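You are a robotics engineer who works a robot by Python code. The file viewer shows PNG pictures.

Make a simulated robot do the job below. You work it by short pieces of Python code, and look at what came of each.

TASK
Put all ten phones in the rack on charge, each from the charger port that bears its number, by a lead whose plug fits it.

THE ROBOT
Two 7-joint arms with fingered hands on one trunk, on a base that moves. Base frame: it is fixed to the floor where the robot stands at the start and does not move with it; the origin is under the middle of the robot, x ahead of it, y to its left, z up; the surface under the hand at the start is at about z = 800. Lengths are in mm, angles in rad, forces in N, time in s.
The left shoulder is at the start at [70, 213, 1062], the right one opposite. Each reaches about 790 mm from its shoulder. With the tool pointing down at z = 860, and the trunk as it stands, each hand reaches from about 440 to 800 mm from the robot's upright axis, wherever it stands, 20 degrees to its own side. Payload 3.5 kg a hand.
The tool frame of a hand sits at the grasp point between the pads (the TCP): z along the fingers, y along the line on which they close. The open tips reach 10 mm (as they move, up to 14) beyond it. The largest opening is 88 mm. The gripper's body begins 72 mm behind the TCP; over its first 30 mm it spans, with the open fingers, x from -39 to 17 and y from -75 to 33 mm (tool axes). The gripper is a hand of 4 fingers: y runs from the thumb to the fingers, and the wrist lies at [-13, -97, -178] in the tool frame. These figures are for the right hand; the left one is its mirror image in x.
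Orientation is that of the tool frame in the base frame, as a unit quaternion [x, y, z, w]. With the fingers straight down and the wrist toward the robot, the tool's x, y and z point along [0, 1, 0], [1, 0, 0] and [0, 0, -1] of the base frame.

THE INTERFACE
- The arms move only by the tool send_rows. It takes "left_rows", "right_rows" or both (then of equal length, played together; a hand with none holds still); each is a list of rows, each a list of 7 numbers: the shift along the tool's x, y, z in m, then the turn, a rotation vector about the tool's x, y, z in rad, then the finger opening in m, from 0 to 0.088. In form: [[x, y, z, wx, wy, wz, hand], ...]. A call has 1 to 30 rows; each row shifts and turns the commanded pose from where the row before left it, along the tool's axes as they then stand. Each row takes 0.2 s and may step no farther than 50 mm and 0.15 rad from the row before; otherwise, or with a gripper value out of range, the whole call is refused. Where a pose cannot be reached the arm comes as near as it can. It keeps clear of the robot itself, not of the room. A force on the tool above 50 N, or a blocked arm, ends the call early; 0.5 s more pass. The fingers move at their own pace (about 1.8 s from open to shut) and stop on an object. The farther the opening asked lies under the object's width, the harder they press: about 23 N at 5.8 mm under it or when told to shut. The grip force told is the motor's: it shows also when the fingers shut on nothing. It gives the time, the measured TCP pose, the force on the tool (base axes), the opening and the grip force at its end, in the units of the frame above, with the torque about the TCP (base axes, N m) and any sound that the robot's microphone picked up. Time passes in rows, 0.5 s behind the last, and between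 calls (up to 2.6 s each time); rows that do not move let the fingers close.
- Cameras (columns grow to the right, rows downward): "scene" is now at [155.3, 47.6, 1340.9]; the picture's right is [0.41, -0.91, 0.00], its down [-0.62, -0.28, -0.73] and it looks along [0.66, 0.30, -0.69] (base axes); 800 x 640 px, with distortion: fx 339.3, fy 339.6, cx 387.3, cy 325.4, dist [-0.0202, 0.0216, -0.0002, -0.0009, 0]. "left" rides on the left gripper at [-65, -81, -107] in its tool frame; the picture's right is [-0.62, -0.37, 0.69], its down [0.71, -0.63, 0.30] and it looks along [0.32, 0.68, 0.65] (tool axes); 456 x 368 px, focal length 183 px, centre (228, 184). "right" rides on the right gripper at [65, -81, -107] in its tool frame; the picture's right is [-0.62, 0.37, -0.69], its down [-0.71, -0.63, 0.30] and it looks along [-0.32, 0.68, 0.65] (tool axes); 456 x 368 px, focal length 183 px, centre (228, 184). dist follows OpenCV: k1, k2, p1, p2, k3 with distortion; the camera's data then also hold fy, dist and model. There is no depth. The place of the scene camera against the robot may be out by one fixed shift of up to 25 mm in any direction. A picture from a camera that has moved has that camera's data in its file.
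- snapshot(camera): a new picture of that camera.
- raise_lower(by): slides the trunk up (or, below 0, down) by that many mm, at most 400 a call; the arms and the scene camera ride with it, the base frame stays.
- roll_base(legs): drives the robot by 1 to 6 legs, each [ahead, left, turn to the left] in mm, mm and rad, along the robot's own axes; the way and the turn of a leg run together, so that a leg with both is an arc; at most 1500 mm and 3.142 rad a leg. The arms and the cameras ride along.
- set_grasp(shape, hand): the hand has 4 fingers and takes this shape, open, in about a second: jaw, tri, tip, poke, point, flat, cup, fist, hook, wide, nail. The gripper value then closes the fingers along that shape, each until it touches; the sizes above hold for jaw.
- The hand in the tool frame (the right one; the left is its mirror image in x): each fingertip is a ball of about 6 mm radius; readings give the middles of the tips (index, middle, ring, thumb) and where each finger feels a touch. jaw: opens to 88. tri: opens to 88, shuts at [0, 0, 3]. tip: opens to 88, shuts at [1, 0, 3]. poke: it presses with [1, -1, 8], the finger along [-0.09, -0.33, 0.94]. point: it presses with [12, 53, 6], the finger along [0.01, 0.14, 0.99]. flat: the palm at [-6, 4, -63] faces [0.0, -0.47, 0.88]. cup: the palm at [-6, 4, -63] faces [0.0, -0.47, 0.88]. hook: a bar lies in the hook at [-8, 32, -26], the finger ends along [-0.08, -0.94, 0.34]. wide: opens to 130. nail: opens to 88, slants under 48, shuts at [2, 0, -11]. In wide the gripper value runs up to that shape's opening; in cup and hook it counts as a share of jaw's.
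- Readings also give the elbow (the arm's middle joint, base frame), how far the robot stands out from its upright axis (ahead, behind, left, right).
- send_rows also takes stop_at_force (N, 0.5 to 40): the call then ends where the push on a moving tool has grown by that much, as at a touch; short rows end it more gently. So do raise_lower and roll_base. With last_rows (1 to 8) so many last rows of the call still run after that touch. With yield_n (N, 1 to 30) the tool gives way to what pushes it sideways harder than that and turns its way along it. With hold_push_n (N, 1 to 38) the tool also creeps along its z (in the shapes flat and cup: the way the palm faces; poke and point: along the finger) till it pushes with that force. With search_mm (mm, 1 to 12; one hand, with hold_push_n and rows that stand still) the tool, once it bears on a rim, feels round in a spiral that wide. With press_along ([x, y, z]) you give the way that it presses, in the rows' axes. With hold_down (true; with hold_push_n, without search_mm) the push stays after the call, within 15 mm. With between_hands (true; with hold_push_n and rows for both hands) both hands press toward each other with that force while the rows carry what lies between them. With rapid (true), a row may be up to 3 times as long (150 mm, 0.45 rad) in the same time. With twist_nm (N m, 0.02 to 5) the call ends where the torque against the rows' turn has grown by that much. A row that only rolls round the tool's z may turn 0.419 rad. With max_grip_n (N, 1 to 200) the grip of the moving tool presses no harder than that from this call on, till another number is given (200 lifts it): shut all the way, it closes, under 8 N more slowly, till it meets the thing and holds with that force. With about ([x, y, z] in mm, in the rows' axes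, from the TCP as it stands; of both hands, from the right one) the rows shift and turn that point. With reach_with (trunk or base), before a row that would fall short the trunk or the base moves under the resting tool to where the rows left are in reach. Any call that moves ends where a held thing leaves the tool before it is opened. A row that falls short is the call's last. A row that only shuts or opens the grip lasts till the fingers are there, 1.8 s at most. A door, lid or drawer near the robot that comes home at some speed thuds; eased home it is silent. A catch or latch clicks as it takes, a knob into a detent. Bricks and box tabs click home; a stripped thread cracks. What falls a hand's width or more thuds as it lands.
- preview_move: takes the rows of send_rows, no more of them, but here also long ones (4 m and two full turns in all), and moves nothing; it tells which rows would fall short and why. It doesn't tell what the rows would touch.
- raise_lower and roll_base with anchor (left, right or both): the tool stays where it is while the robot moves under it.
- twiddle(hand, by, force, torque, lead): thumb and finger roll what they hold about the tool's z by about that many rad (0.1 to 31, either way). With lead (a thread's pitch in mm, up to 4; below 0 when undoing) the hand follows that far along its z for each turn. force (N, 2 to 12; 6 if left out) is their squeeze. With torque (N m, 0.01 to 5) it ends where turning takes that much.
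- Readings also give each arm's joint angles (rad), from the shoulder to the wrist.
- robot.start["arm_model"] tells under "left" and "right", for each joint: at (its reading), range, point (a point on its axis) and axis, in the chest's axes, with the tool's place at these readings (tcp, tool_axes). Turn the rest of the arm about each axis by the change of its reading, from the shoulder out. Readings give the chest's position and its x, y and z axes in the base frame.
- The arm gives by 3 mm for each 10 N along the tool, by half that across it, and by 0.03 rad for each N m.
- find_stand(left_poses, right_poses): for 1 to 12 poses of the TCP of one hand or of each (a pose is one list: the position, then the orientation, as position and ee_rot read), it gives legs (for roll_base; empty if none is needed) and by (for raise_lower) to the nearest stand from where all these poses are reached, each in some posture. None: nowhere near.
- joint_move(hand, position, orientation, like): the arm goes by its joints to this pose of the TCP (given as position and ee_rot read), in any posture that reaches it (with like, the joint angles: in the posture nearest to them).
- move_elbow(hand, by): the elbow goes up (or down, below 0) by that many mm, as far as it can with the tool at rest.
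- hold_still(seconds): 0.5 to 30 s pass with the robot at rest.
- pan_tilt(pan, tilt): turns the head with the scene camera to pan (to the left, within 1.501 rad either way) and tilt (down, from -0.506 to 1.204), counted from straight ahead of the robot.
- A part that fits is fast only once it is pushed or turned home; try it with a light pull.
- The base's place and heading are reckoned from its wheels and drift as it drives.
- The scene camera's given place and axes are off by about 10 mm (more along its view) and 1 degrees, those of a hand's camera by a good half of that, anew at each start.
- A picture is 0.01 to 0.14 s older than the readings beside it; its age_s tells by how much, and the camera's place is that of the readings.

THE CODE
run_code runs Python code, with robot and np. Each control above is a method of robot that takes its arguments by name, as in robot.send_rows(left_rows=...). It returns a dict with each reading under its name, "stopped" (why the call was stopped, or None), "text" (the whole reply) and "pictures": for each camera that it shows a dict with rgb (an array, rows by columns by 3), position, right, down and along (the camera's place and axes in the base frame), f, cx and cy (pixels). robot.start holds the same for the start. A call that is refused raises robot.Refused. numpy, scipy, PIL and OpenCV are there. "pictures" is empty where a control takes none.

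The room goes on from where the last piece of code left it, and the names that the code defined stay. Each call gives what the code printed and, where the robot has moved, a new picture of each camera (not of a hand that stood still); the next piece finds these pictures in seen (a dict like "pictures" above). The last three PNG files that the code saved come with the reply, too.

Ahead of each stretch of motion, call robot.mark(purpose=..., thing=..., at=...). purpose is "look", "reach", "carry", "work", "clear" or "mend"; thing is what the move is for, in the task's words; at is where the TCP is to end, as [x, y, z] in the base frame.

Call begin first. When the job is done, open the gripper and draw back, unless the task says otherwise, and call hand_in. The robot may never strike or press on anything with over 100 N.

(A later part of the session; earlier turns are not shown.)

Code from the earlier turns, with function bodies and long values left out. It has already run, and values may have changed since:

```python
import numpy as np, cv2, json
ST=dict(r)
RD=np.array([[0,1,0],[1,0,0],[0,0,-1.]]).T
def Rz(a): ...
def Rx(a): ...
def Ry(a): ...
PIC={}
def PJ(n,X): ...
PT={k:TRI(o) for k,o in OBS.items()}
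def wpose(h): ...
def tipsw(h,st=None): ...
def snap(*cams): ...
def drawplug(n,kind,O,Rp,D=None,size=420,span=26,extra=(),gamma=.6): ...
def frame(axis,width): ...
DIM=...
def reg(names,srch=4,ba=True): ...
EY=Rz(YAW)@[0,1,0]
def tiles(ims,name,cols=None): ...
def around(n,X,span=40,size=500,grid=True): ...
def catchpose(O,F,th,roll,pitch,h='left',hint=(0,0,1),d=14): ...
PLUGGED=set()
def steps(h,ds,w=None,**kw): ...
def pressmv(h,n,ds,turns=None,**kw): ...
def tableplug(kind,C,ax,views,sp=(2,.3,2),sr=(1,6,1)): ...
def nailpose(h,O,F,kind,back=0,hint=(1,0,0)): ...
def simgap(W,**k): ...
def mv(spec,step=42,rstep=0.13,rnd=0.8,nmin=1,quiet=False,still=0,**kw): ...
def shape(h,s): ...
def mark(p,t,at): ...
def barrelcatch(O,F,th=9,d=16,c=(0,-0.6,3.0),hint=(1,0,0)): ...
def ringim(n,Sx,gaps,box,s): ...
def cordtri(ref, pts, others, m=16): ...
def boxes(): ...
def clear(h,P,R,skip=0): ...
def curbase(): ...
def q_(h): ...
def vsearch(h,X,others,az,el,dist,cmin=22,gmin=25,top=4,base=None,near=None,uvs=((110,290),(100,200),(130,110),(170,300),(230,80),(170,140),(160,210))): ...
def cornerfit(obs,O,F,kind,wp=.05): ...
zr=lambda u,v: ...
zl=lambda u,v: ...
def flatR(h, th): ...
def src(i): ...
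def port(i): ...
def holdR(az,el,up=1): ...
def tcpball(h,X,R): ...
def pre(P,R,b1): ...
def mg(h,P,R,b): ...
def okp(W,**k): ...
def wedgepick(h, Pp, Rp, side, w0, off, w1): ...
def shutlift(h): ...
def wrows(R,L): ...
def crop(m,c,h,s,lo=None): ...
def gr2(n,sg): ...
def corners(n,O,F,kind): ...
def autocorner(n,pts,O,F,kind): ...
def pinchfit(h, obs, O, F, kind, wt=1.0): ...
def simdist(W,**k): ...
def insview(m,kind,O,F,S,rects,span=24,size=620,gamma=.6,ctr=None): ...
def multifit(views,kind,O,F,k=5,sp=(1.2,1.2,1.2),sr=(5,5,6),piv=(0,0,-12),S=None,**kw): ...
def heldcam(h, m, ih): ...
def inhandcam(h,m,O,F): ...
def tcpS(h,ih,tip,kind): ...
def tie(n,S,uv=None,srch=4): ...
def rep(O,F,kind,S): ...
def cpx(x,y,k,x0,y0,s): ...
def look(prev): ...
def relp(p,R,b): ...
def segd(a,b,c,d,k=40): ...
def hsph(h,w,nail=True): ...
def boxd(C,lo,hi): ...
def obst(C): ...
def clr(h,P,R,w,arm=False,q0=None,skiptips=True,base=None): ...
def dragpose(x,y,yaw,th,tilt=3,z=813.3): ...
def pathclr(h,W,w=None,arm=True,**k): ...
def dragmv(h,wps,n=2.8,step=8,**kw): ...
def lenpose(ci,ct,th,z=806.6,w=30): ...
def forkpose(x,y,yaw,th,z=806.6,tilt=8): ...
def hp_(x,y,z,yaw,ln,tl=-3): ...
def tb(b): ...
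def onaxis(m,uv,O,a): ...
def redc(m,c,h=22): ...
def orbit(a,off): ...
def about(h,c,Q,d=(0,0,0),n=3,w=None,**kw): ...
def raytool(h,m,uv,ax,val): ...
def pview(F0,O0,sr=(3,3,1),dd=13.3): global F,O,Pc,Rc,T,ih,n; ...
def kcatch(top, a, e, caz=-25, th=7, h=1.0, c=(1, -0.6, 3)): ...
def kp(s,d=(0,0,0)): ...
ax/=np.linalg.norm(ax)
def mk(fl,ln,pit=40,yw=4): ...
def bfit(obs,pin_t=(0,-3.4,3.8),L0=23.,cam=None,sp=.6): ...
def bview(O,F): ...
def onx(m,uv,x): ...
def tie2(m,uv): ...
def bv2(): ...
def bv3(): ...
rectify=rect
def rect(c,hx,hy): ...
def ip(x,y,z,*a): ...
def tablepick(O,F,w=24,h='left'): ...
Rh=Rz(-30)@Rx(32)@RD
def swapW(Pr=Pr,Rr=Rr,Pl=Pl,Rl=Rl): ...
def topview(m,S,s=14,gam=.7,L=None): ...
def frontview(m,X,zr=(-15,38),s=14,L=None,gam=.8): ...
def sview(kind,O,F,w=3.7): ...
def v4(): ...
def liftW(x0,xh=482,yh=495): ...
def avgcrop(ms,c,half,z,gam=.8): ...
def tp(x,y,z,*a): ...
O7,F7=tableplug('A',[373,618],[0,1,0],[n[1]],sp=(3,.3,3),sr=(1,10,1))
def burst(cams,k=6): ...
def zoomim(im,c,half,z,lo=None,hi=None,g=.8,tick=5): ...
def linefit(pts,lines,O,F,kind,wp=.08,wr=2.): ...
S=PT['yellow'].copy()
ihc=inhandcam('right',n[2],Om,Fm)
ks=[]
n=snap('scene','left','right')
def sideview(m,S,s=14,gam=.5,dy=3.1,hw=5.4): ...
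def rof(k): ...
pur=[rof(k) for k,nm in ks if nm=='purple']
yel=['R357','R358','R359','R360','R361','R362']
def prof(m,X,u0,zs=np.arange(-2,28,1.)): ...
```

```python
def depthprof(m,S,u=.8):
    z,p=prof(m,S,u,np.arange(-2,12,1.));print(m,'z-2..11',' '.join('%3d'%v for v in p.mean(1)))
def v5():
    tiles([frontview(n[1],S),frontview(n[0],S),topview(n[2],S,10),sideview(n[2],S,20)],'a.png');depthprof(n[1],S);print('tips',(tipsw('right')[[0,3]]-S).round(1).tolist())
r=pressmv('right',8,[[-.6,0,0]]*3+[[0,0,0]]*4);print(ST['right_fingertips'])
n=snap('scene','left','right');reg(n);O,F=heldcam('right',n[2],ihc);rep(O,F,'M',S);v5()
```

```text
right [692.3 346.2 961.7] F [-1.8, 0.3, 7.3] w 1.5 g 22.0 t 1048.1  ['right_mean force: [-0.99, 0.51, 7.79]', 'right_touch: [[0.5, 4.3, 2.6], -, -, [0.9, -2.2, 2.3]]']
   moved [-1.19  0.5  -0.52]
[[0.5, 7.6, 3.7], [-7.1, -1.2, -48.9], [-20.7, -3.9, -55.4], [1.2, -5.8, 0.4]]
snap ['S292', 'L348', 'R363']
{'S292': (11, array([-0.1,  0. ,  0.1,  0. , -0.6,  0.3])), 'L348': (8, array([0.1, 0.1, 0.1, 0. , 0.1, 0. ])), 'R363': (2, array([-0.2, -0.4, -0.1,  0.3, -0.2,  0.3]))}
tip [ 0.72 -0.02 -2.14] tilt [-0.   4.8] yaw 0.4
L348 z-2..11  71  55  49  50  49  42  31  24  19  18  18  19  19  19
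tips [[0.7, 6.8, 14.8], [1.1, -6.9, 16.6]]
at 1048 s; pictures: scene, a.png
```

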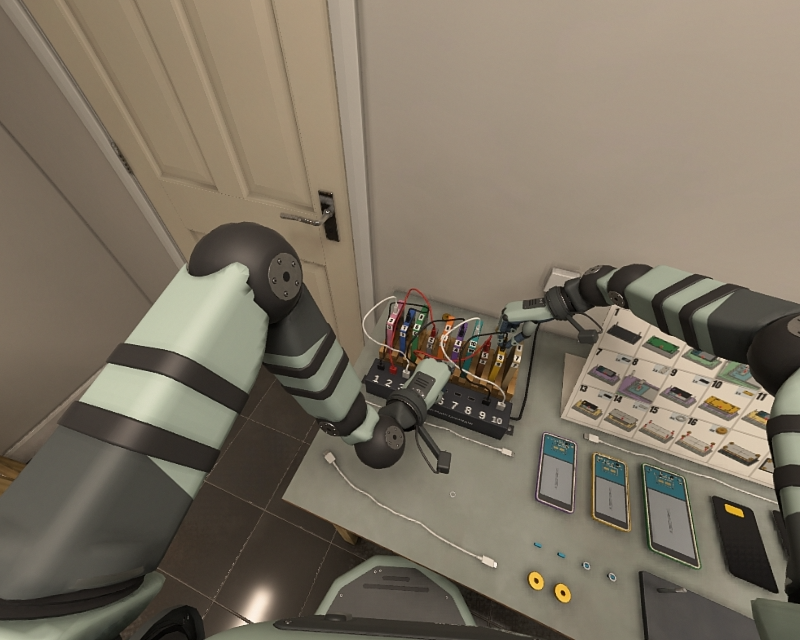

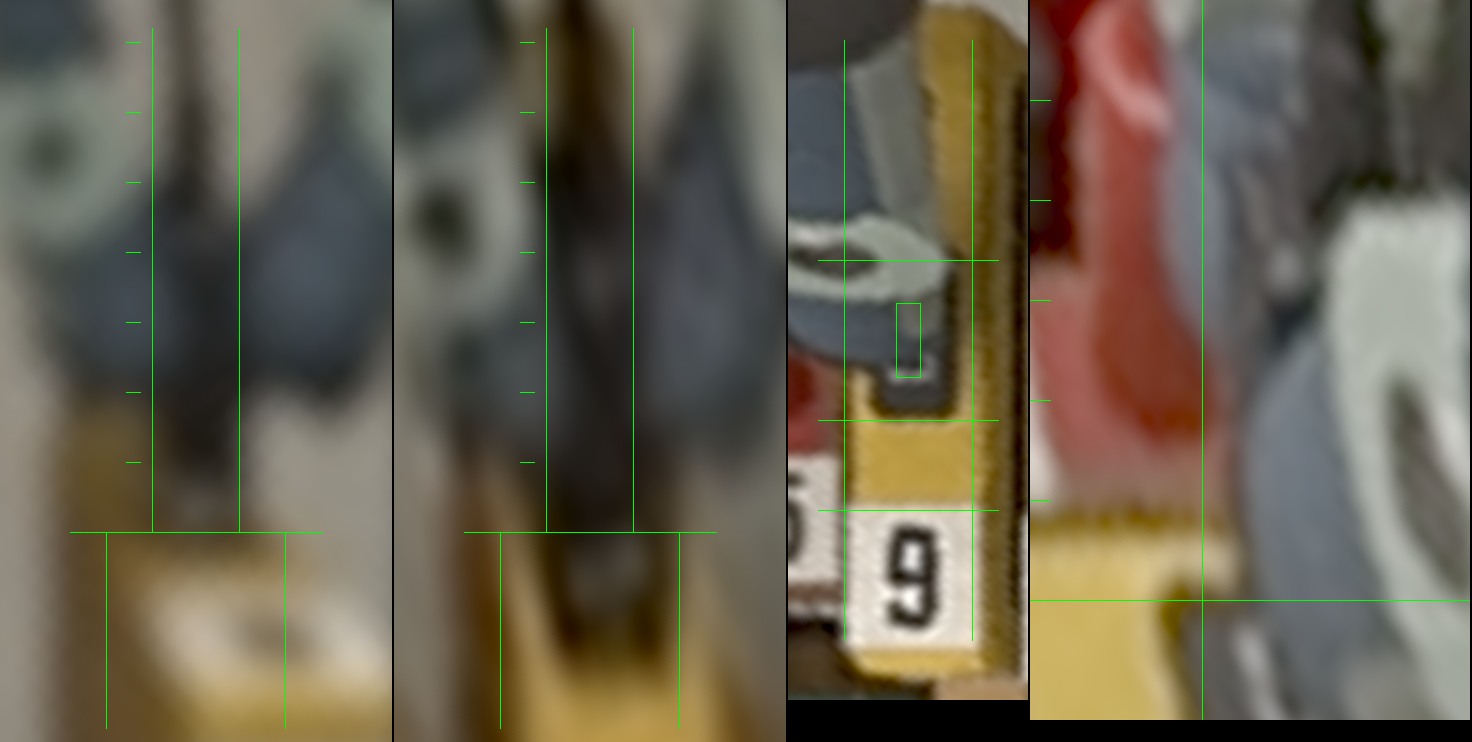

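```python
r=steps('right',[[-.2,.3,3.2],[-.2,.3,2.6],[-.1,.2,2],[0,0,0],[0,0,0],[0,0,0]])
n=snap('scene','left','right');reg(n);O,F=heldcam('right',n[2],ihc);rep(O,F,'M',S);print(ST['right_fingertips']);v5()
B_=burst(['scene','left','right'],8)
for m,c in zip(n,('scene','left','right')): PIC[m]['p']['rgb']=np.clip(B_[c]+.5,0,255).astype(np.uint8)
def hprof(m,X,z,us=np.arange(-9,9.1,1.),ch=None):
    im=PIC[m]['p']['rgb'].astype(np.float32);v=[]
    for u in us:
        p=PJ(m,X-u*EY+[0,0,z]);v.append(cv2.getRectSubPix(im,(1,1),(float(p[0]-.5),float(p[1]-.5)))[0,0].mean())
    return np.array(v)
tiles([frontview(n[1],S,gam=.6),frontview('L306',PT['purple'],gam=.6),frontview('L300',PT['purple'],gam=.6),frontview(n[0],S,gam=.6),sideview(n[2],S,20)],'b.png')
```

```text
right [691.3 344.8 965.2] F [-0.1, 0.8, -2.6] w 1.5 g 22.2 t 1049.4  ['right_mean force: [-0.15, 0.26, -2.08]', 'right_touch: [[1.6, 4.5, 2.9], -, -, [1.1, -3.6, 0.9]]']
   moved [-1.08 -1.34  3.66]
snap ['S293', 'L349', 'R364']
{'S293': (11, array([-0.1,  0. ,  0.1,  0.1, -0.4,  0.3])), 'L349': (8, array([ 0.3, -0.2,  0.8,  0.4, -0.2, -0.5])), 'R364': (2, array([-0.4, -0.5, -0.4,  0.4, -0.6,  0.4]))}
tip [-0.21 -1.6   1.35] tilt [0.  4.6] yaw 0.2
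[[0.5, 7.6, 3.7], [-7.1, -1.2, -48.9], [-20.7, -3.9, -55.4], [1.1, -6.1, 2.5]]
L349 z-2..11 127 106  81  60  48  44  41  38  33  27  24  24  25  25
tips [[0.2, 5.4, 18.3], [0.2, -8.3, 18.0]]
at 1049 s; pictures: scene, right, a.png, b.png
```

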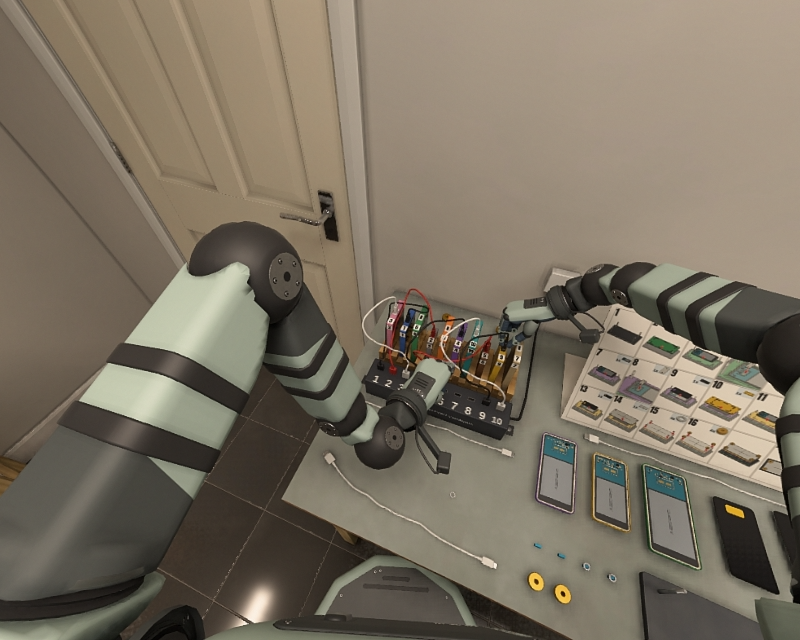

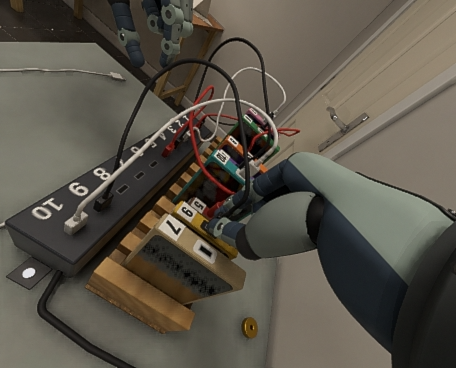

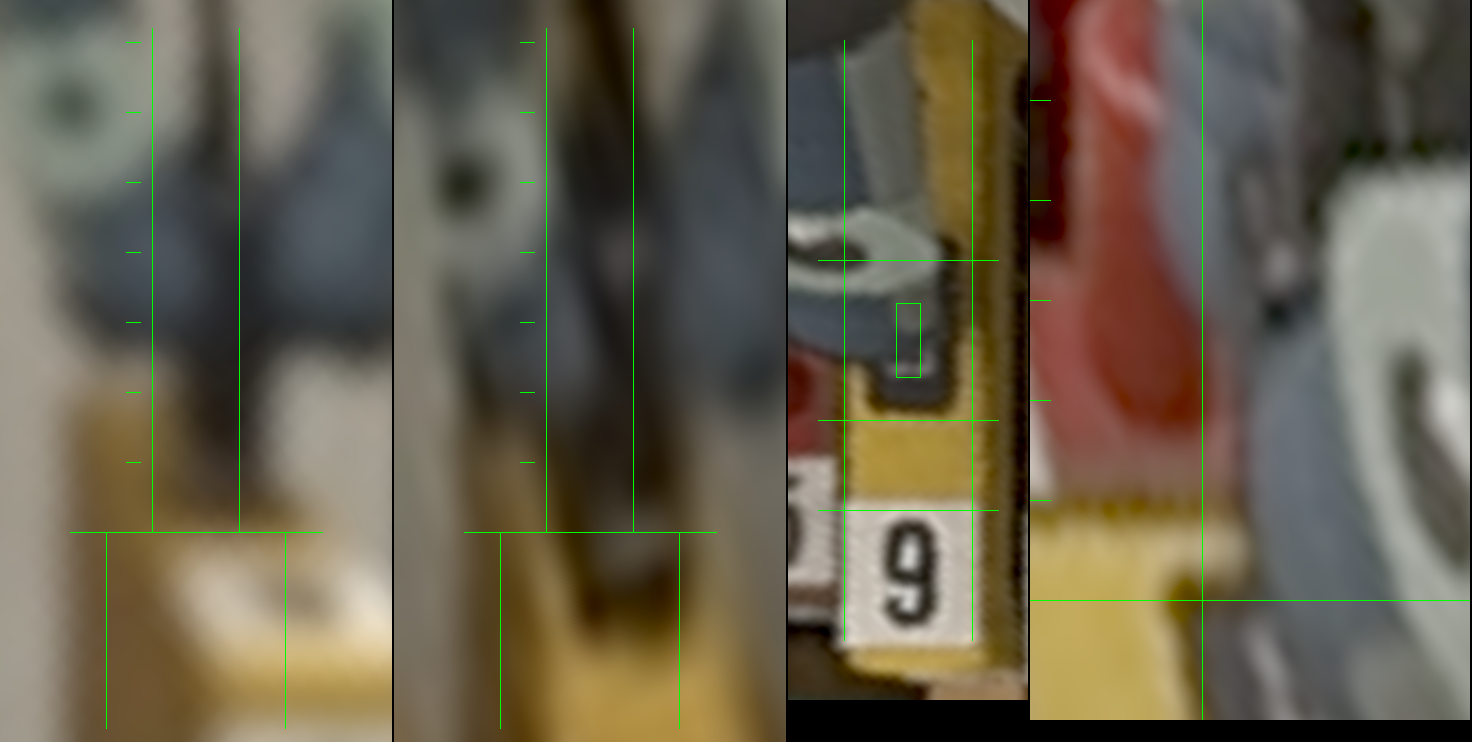

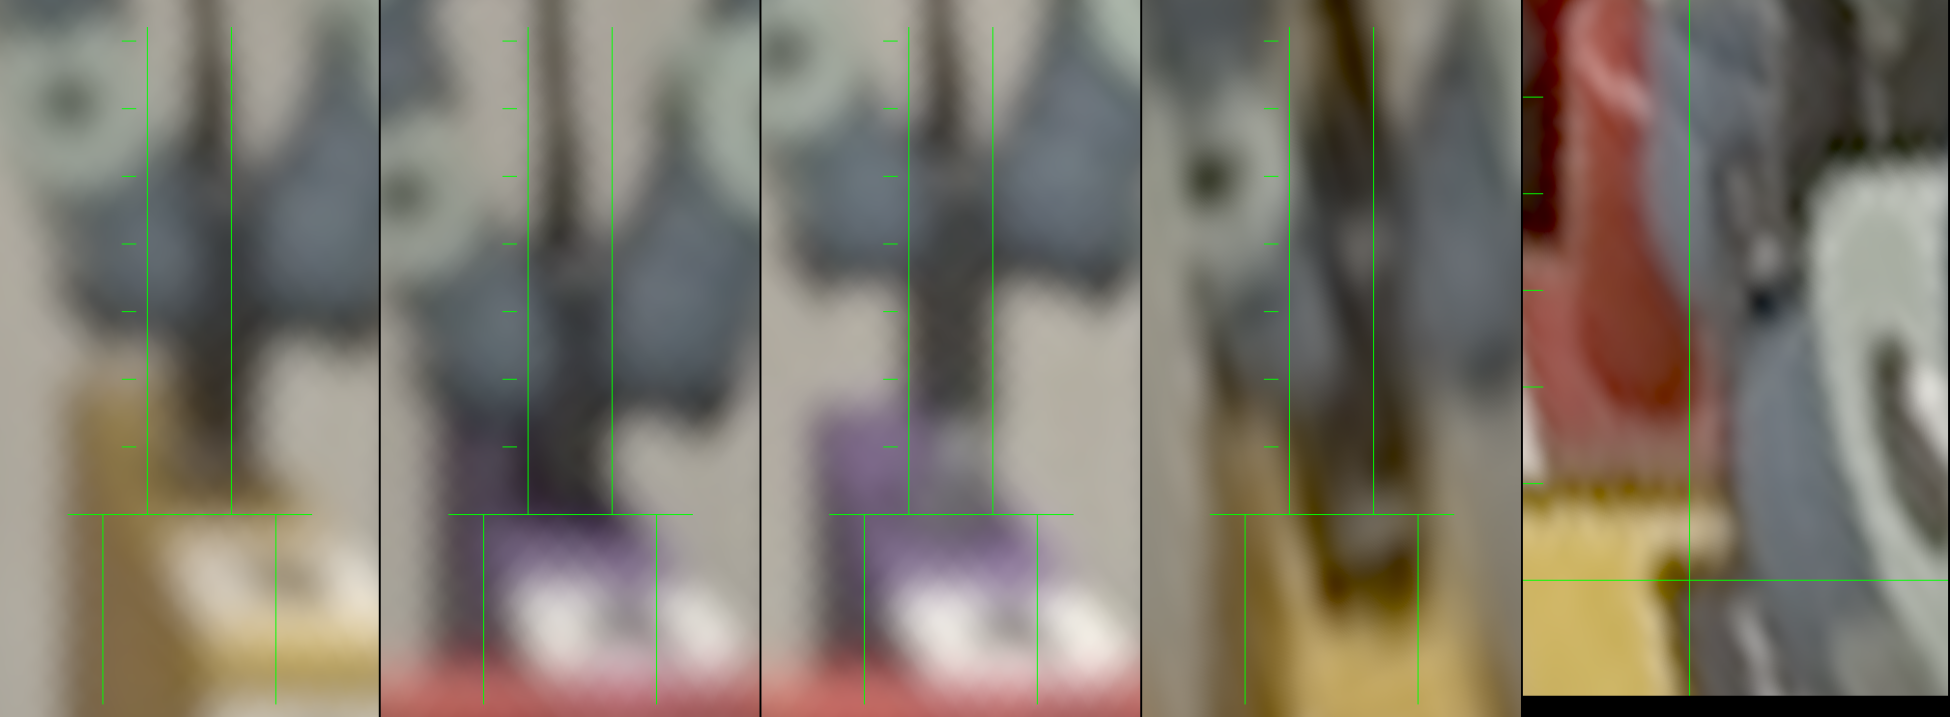

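```python
tiles([rectify(m,S,-EY,[0,0,1],(-25,50),(-10,70),s=8,gam=.7,lines=[((23.5,-10),(23.5,18)),((23.5,18),(36.5,18)),((-9,0),(9,0))]) for m in(n[1],'L346')]+[rectify('L328',PT['teal'],-EY,[0,0,1],(-25,50),(-10,70),s=8,gam=.7,lines=[((23.5,-10),(23.5,18)),((23.5,18),(36.5,18)),((-9,0),(9,0))])],'a.png')
```

```text
at 1049 s; pictures: a.png
```

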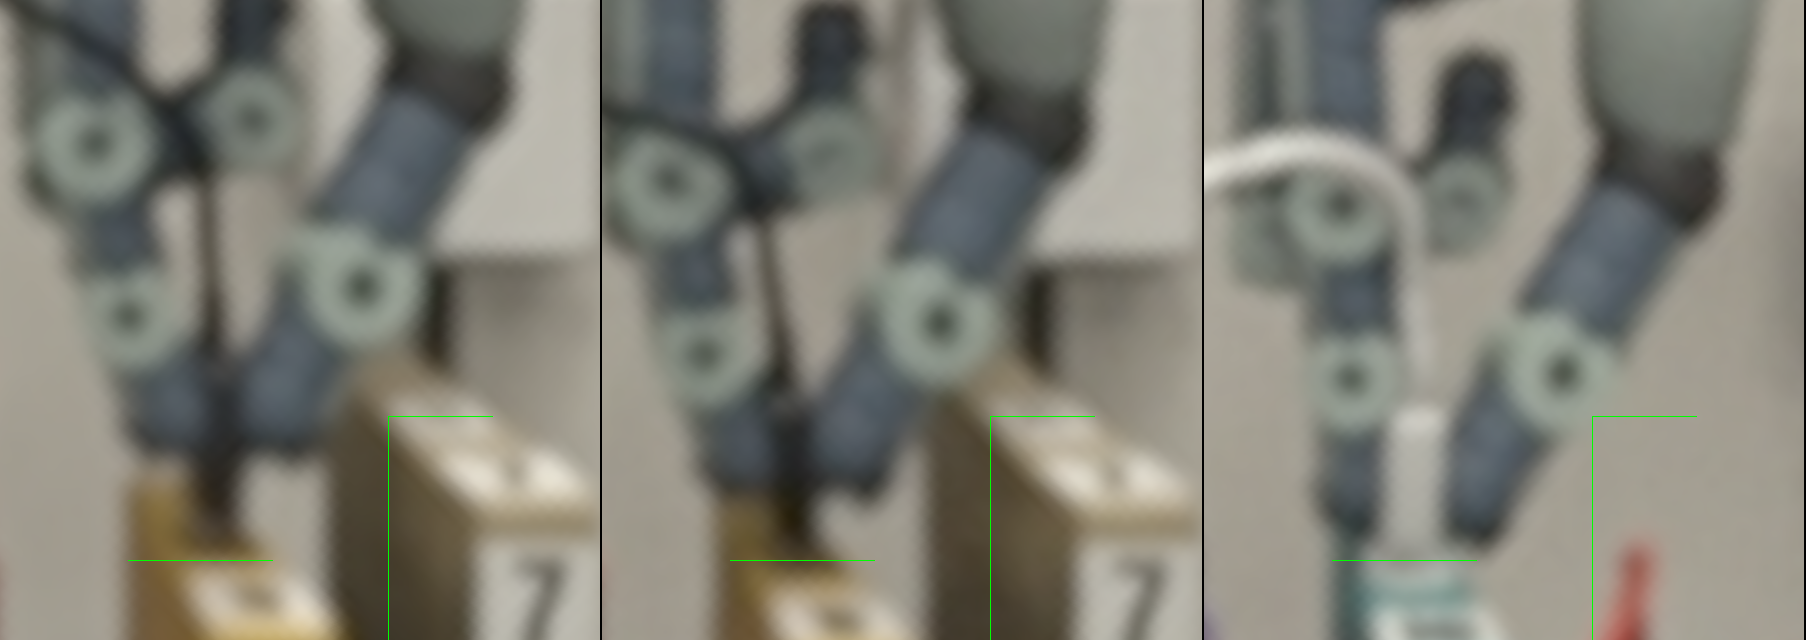

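```python
mark('work','phone plug into phone 9',wpose('right')[0]+[0,0,-8])
r=pressmv('right',8,[[.35,0,-2],[.35,-.1,-2],[.3,-.2,-1],[.2,-.2,0]]+[[0,0,0]]*4,turns=[(.5,0,0)]*4+[(0,0,0)]*4);print(ST['right_fingertips'])
n=snap('scene','left','right');reg(n);O,F=heldcam('right',n[2],ihc);rep(O,F,'M',S);v5()
```

```text
right [692.3 344.4 960.1] F [-1.4, -0.2, 7.3] w 1.3 g 21.9 t 1051.2  ['right_mean force: [-1.68, 0.54, 8.5]', 'right_touch: [[0.9, 3.7, 3.3], -, -, [0.9, -1.3, 2.5]]']
   moved [ 0.45 -0.4  -4.9 ]
[[0.5, 7.6, 3.7], [-7.1, -1.2, -48.9], [-20.7, -3.9, -55.4], [0.6, -5.9, 1.0]]
snap ['S294', 'L350', 'R365']
{'S294': (11, array([-0.1,  0. ,  0.1,  0.1, -0.5,  0.2])), 'L350': (8, array([0.1, 0.2, 0.3, 0.3, 0.3, 0.5])), 'R365': (2, array([ 0.4, -0.4,  0.3,  0.3,  0.5,  0.3]))}
tip [ 1.48  0.1  -3.52] tilt [0.1 6.9] yaw 0.6
L350 z-2..11  74  59  57  59  55  45  33  26  23  23  22  22  22  23
tips [[0.9, 5.7, 13.6], [1.8, -8.0, 14.1]]
at 1051 s; pictures: scene, right, a.png
```

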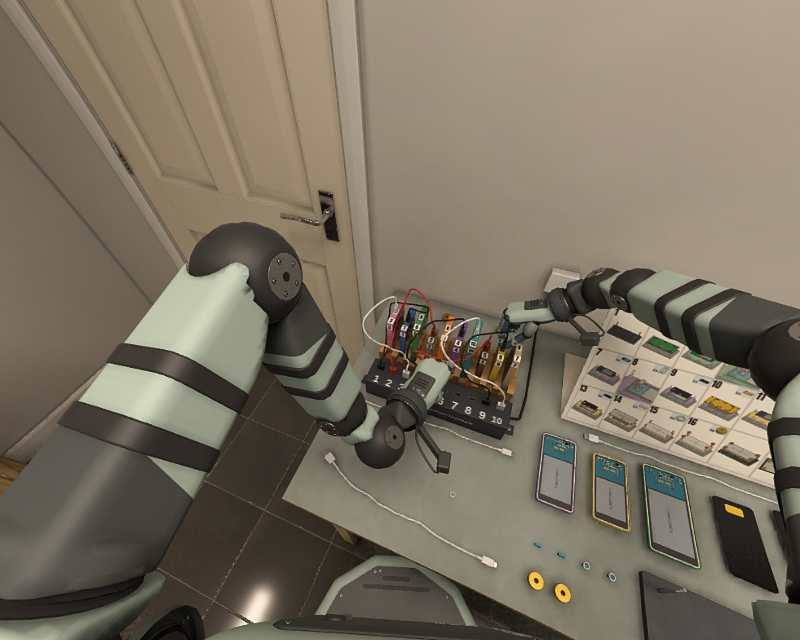

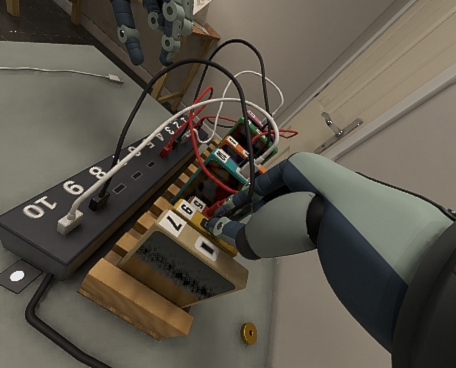

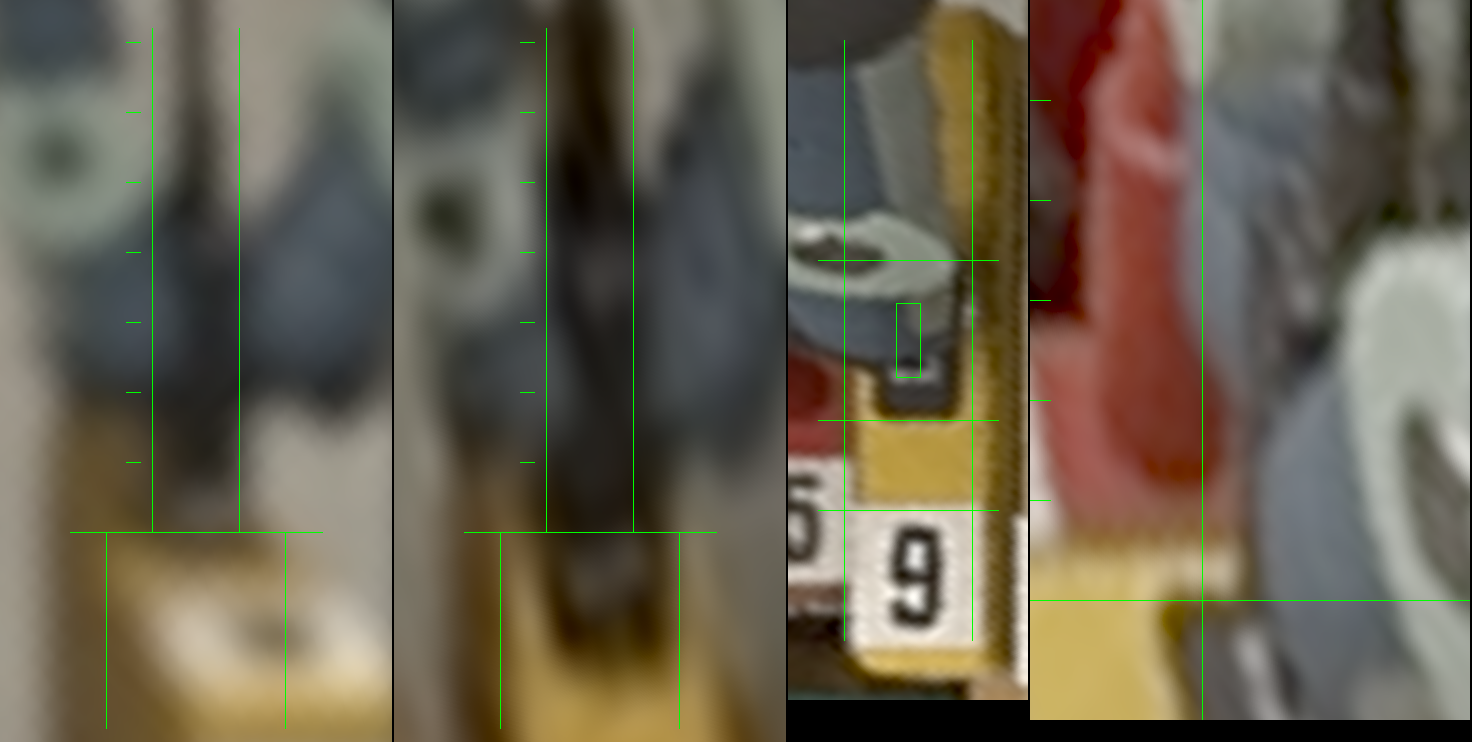

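```python
r=pressmv('right',13,[[.1,-.45,0],[.05,-.35,0],[0,-.2,0]]+[[0,0,0]]*3,max_grip_n=24);print(ST['right_fingertips'])
n=snap('scene','left','right');reg(n);O,F=heldcam('right',n[2],ihc);rep(O,F,'M',S);v5()
```

```text
right [693.9 344.8 956.6] F [-1.2, 0.2, 11.4] w 1.6 g 23.2 t 1052.6  ['right_mean force: [-1.67, 0.47, 10.56]', 'right_touch: [[0.9, 4.1, 2.8], -, -, [1.7, -1.6, 2.2]]', 'heard: snap']
   moved [ 1.28 -0.19 -3.37]
[[0.5, 7.6, 3.7], [-7.1, -1.2, -48.9], [-20.7, -3.9, -55.4], [0.6, -5.9, 1.0]]
snap ['S295', 'L351', 'R366']
{'S295': (11, array([-0.1,  0. ,  0.1,  0.1, -0.5,  0.2])), 'L351': (8, array([ 0. ,  0.3, -0. ,  0.2,  0.3,  0.6])), 'R366': (2, array([-0.1, -0.5, -0.2,  0.3, -0.2,  0.4]))}
tip [ 1.36 -0.33 -6.39] tilt [0.2 7. ] yaw 0.6
L351 z-2..11  74  47  27  17  16  18  18  20  20  21  23  24  26  28
tips [[1.3, 5.8, 10.7], [2.2, -7.9, 11.2]]
at 1053 s; pictures: scene, a.png
```

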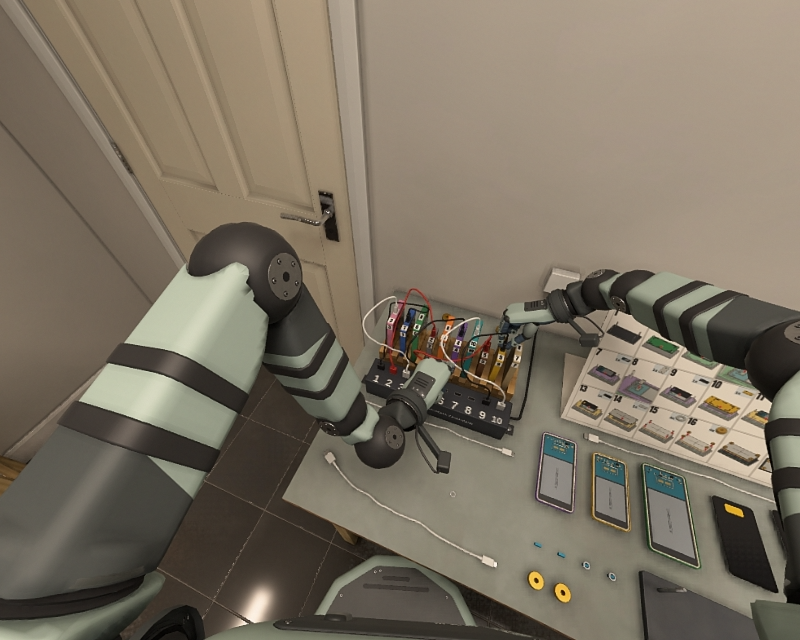

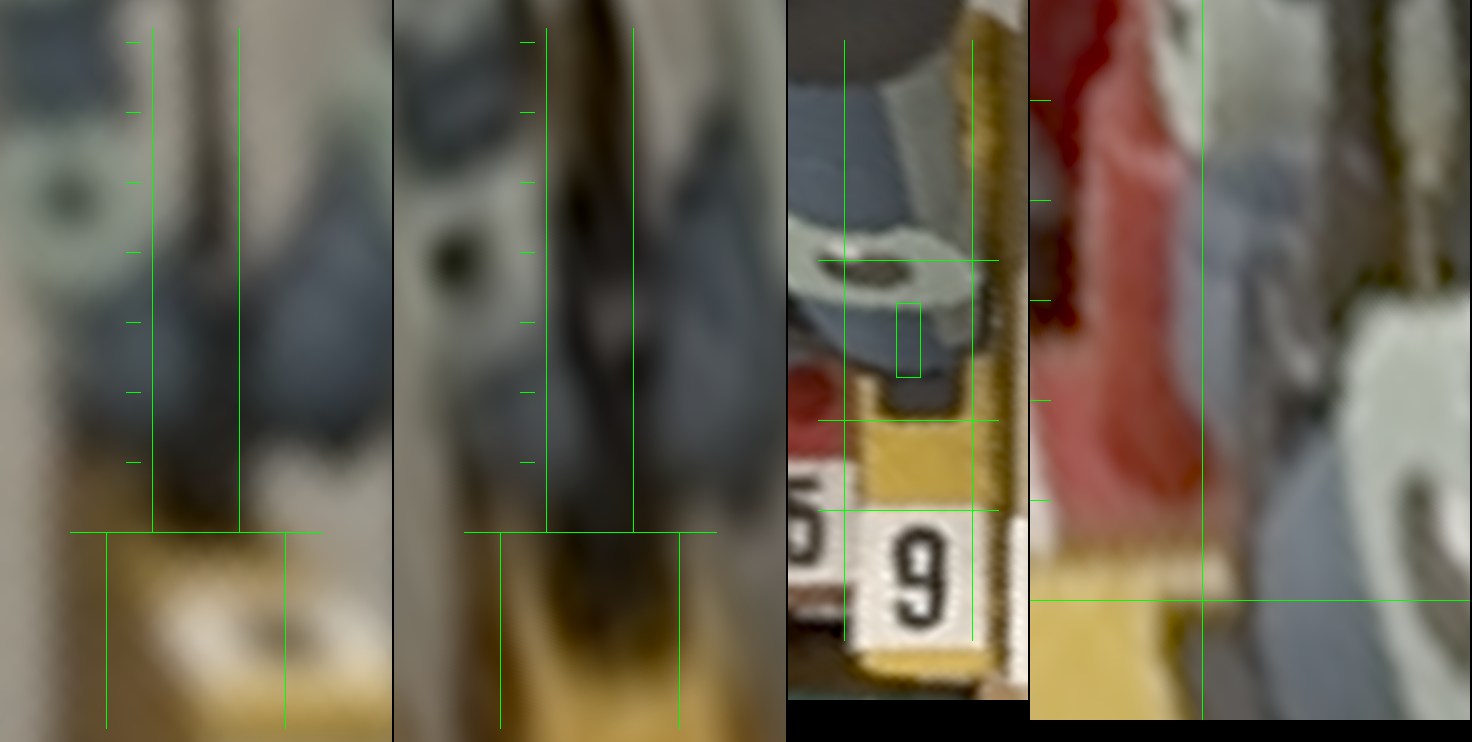

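```python
r=steps('right',[[-.6,.9,4.2],[-.4,.8,3.2],[-.2,.6,1.9],[0,0,0],[0,0,0],[0,0,0]])
PLUGGED.add('yellow')
mark('clear','phone plug in phone 9',[615,275,1065])
r=steps('right',[[0,.6,-.6],[0,0,0],[0,0,0]],w=10)
P,R=wpose('right');P2,R2=wpose('left');b=curbase()
mv({'right':[(P-14*R[:,2]+[.5,1.5,0],R,11,8),(P-34*R[:,2]+[8,2,0],R,18,14)]},step=14)
P,R=wpose('right');Pp,Rp=nailpose('left',O7,F7,'A')
W={'right':[(P+[8,-12,45],R,20,22),(np.array([685,290,1070.]),Rz(70)@RD,22),(np.array([615,270,1060.]),Rz(38)@RD,24)],
   'left':[(np.array([490,490,970.]),Rz(-10)@Ry(-22)@RD,40),(np.array([420,580,900.]),Rp,60),(Pp+[-3,-2,62],Rp,70)]}
simgap(W,step=30)
if okp(W,step=30):
    mark('reach','white lead for phone 8',Pp)
    r=mv(W,step=30);shape('left','nail')
    mv({'left':[(Pp+[-3,0,24],Rp,30,5)]},step=14,still=1)
    n=snap('scene','left','right');reg(n)
    O7,F7=tableplug('A',O7-9.9*F7[:,2],F7[:,2],[n[1]]);print(tipsw('left')[[0,3]])
    tiles([drawplug(n[1],'A',O7,F7,size=350,span=36),around(n[2],np.array([640,400,960.]),120,700,False)],'a.png')
```

```text
right [690.1 346.8 959. ] F [-0.2, 0.1, -1.8] w 1.1 g 22.5 t 1053.9  ['right_mean force: [0.28, 0.09, -1.16]', 'right_touch: [[0.9, 3.6, 1.9], -, -, [1.7, -2.1, 1.8]]']
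   moved [-2.88  1.75  1.88]
right [692.2 347.7 960.6] F [0.0, -0.5, 0.9] w 10.2 g 0.1 t 1055.6  ['right_mean force: [0.22, -0.01, 0.04]']
   moved [2.11 0.88 1.6 ]
right [706.9 344.5 993.2] F [0.8, -0.4, -0.4] w 15.5 g 0.0 t 1057.1  []
   err [-1.  -1.  -0.6] [-0.1 -0.   0. ] q [1.7, 0.6, 0.8, 1.0, 0.2, -1.0, -1.7]
gaps [145, 173, 202, 227, 252, 274, 295, 313, 331, 351, 365, 371]
right [ 615.1  269.3 1059.9] F [-0.4, -0.4, -0.3] w 21.4 g 0.1 t 1060.0  []
   err [ 0.2 -1.3 -0.2] [ 0.6 -0.4 -0.2] q [2.3, 1.1, 0.7, 2.2, 0.8, 0.2, -0.9]
left [377.7 610.1 861.6] F [-0.2, -0.1, -0.7] w 70.3 g 0.0 t 1060.0  []
   err [-1.4  0.5  0.1] [0.  0.2 0.2] q [1.8, 0.4, 0.0, 2.2, -0.6, 0.6, -1.4]
left [379.  611.3 823.7] F [-0.4, 0.0, 0.4] w 31.6 g 0.1 t 1063.4  []
   err [ 0.5 -0.9  0.4] [-0.1  0.1  0. ] q [1.7, 0.3, 0.1, 2.0, -0.6, 0.6, -1.4]
snap ['S296', 'L352', 'R367']
{'S296': (15, array([-0.1,  0. ,  0.1,  0. , -0.6,  0.3])), 'L352': (4, array([-0.3, -0.4, -0.2,  0.6, -0.5, -0. ])), 'R367': (10, array([-0.3,  0.4,  0. , -0.3, -0.5, -1.1]))}
fit A score 54.9 shift [ 1.76 -0.06  2.32] turn [ 0.1   2.96 -0.03]
A centre [383.76 611.97 803.97] axis [0.43 0.9  0.  ]
[[397.97 602.43 834.11]
 [358.24 618.36 834.45]]
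at 1063 s; pictures: scene, right, left, a.png
```

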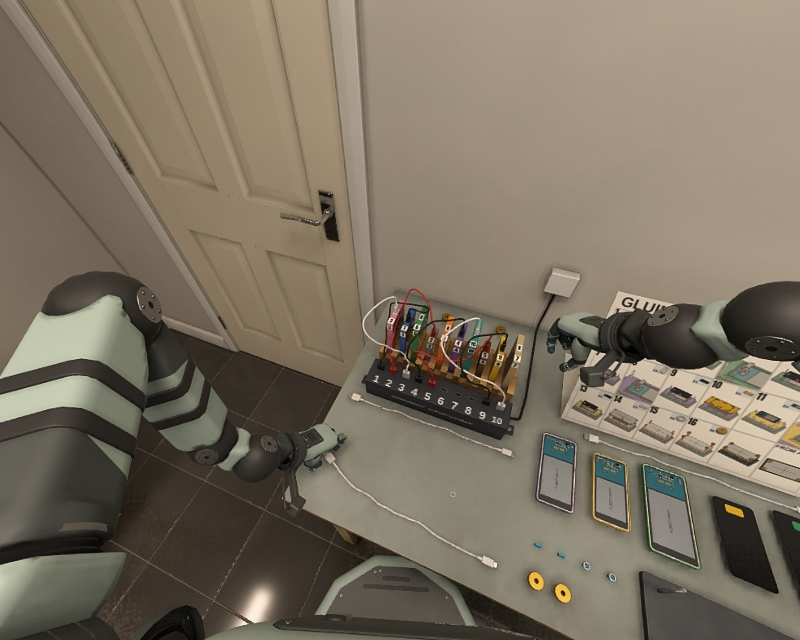

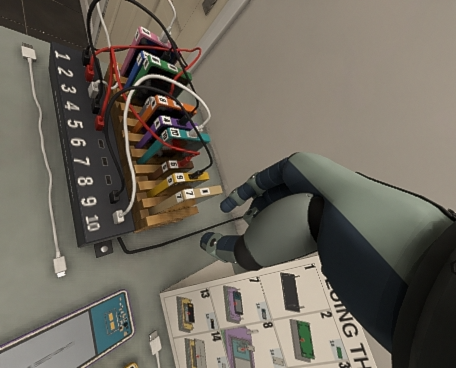

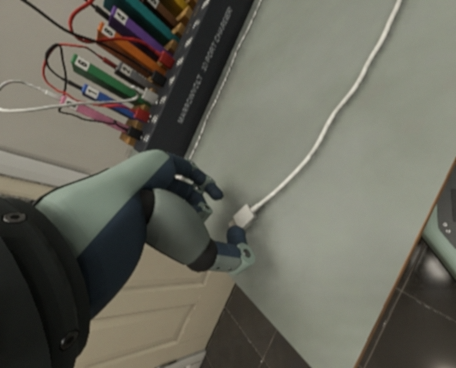

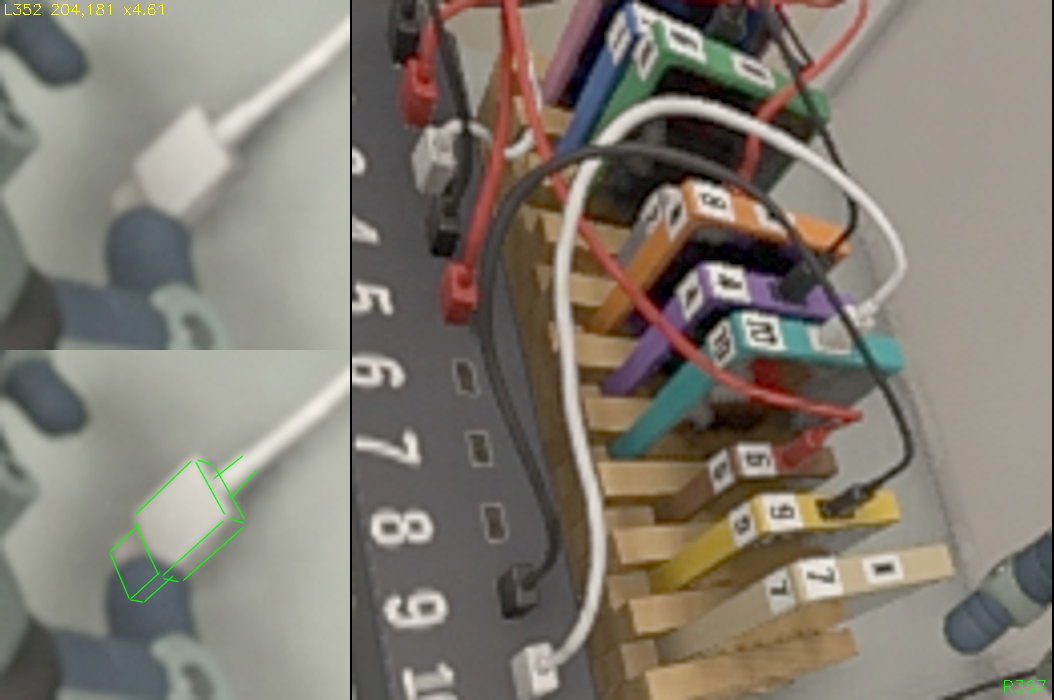

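```python
def plugtop(m,O,F,kind='A',s=14):
    D=DIM[kind];C=O-F[:,2]*D['L']/2;C[2]=800.3+D['T'];a=np.r_[F[:2,2],0];a/=np.linalg.norm(a);w=np.cross(a,[0,0,1]);l,h=D['L']/2,D['W']/2
    return rectify(m,C,-a,w,(-25,25),(-20,20),s=s,gam=1.2,lines=[((-l,-h),(l,-h)),((-l,h),(l,h)),((-l,-h),(-l,h)),((l,-h),(l,h))])
tiles([plugtop(n[1],O7,F7),plugtop(n[0],O7,F7)],'a.png')
```

```text
at 1063 s; pictures: a.png
```

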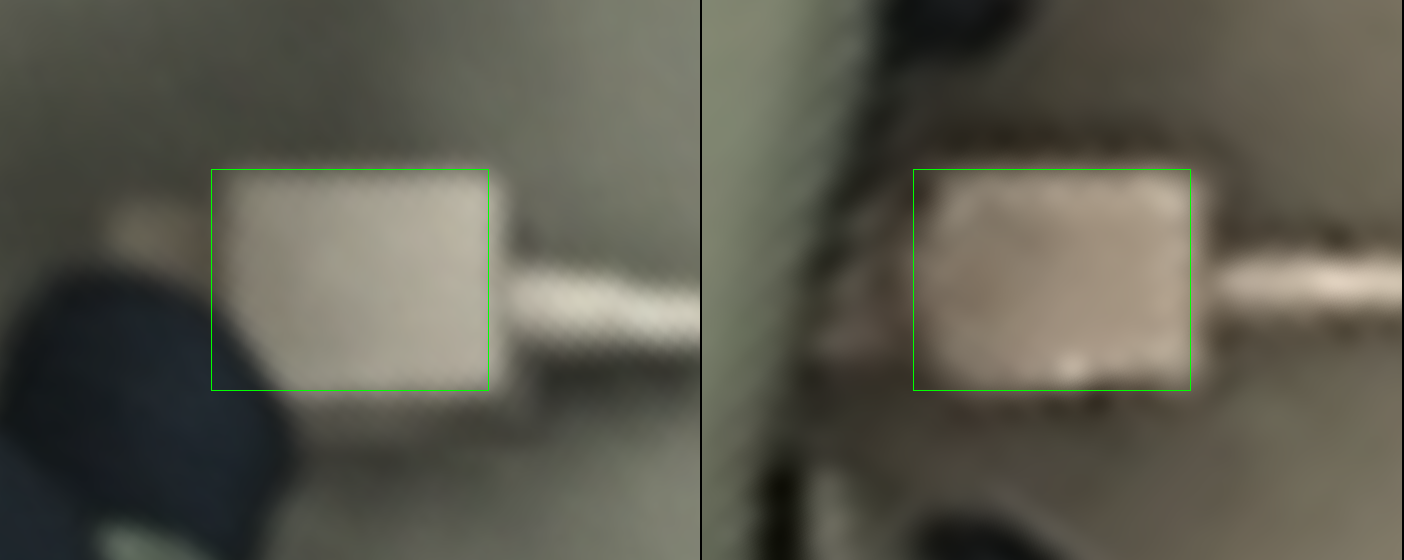

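```python
O7=O7-1.2*F7[:,2]
ok=tablepick(O7,F7)
F=frame([0,0,-1],Rz(-28)@[1,0,0]);O=np.array([451,449,865.])
Pk,Rk=catchpose(O,F,14,0,0,'right',Rz(62)@[1,0,0],13);Pq=Pk+Rk@[-44,0,-30]
WL=[(np.array([395,592,895.]),Rz(-22)@Rx(10)@RD,0),(np.array([432,520,1015.]),Rz(-26)@Rx(24)@RD,0),(np.array([478,497,1100.]),Rh,0,30),(np.array([482,495,1165.]),Rh,0,9),(np.array([482,495,1205.]),Rh,0,16)]
W={'left':WL,'right':[(np.array([550,325,1005.]),Rz(44)@Rx(8)@RD,24)]}
if ok and ST['left_width']>9 and okp(W,step=36):
    mark('carry','white lead for phone 8',W['left'][-1][0]);mv(W,step=36)
    mark('reach','phone plug for phone 8',Pk)
    mv({'right':[(np.array([505,385,935.]),Rz(56)@Rx(8)@RD@Ry(8),24),(Pq,Rk,24,22)]},step=24,still=4)
    n=snap('scene','left','right');reg(n)
    n=snap('scene','right');reg(n);B_={'scene':PIC[n[0]]['p']['rgb'].astype(float),'right':PIC[n[1]]['p']['rgb'].astype(float)}
    tiles([zoomim(B_['scene'],PJ(n[0],O+[0,0,12]),14,26,hi=230,g=1.3),zoomim(B_['right'],PJ(n[1],O+[0,0,12]),22,18,hi=230,g=1.3)],'a.png')
```

```text
left [385.3 611.7 794.9] F [0.4, 0.3, 2.3] w 24.0 g 0.0 t 1065.8  ['left_mean force: [0.27, 0.06, 1.2]', 'left_touch: [[-5.6, 15.0, -4.7], -, -, -]']
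[[400.0, 602.6, 804.6], [366.8, 618.0, 806.5]]
left [385.  612.  794.6] F [1.2, 1.6, 2.8] w 12.7 g 4.8 t 1067.9  ['left_mean force: [0.78, 0.2, 2.75]', 'left_touch: [[-3.4, 8.3, -7.8], -, -, [-2.4, -9.1, -12.5]]']
left [386.6 611.2 817.1] F [0.1, 0.3, 0.3] w 12.3 g 4.6 t 1069.6  ['left_touch: [[-2.7, 6.7, -10.2], -, -, [-2.0, -9.0, -10.7]]']
   moved [ 1.59 -0.71 22.5 ]
[[-3.2, 10.3, -10.2], [8.1, -1.5, -47.8], [20.8, -5.6, -52.5], [-1.3, -12.6, -11.9]]
left [ 480.4  493.8 1204.6] F [0.8, 0.1, -0.4] w 12.3 g 5.1 t 1075.0  ['left_touch: [[-2.3, 7.7, -10.0], -, -, [-1.8, -9.6, -10.4]]']
   err [-1.8 -1.4 -0.4] [ 0.  -0.3 -0.3] q [2.7, 0.1, 1.1, 2.2, 0.9, 0.1, -0.5]
right [ 549.8  324.4 1004.4] F [-0.8, 0.4, -0.3] w 21.4 g 0.1 t 1075.0  []
   err [-0.4 -1.4 -1.2] [-0.6 -0.3 -0.2] q [2.1, 1.0, 0.7, 2.3, 0.5, 0.3, -0.9]
right [495.2 424.2 899.1] F [0.6, -0.1, 0.7] w 21.4 g 0.1 t 1078.4  ['right_mean force: [-0.14, 0.01, -0.01]']
   err [-1.2 -1.5 -0.4] [ 0.4  0.3 -0.1] q [1.6, 0.7, 0.8, 2.0, 0.2, 0.3, -1.2]
snap ['S297', 'L353', 'R368']
{'S297': (5, array([-0.1,  0. ,  0. , -0. , -0.7, -0. ])), 'L353': (4, array([ 0.5, -0.3, -0.4,  0.5,  1.4, -0.5])), 'R368': (5, array([ 0.6,  0.4, -0.2, -0.4,  1. ,  0.6]))}
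snap ['S298', 'R369']
{'S298': (5, array([-0.1,  0. ,  0. , -0. , -0.7, -0. ])), 'R369': (5, array([ 0.6,  0.4, -0.2, -0.4,  1. ,  0.6]))}
at 1078 s; pictures: scene, right, left, a.png
```

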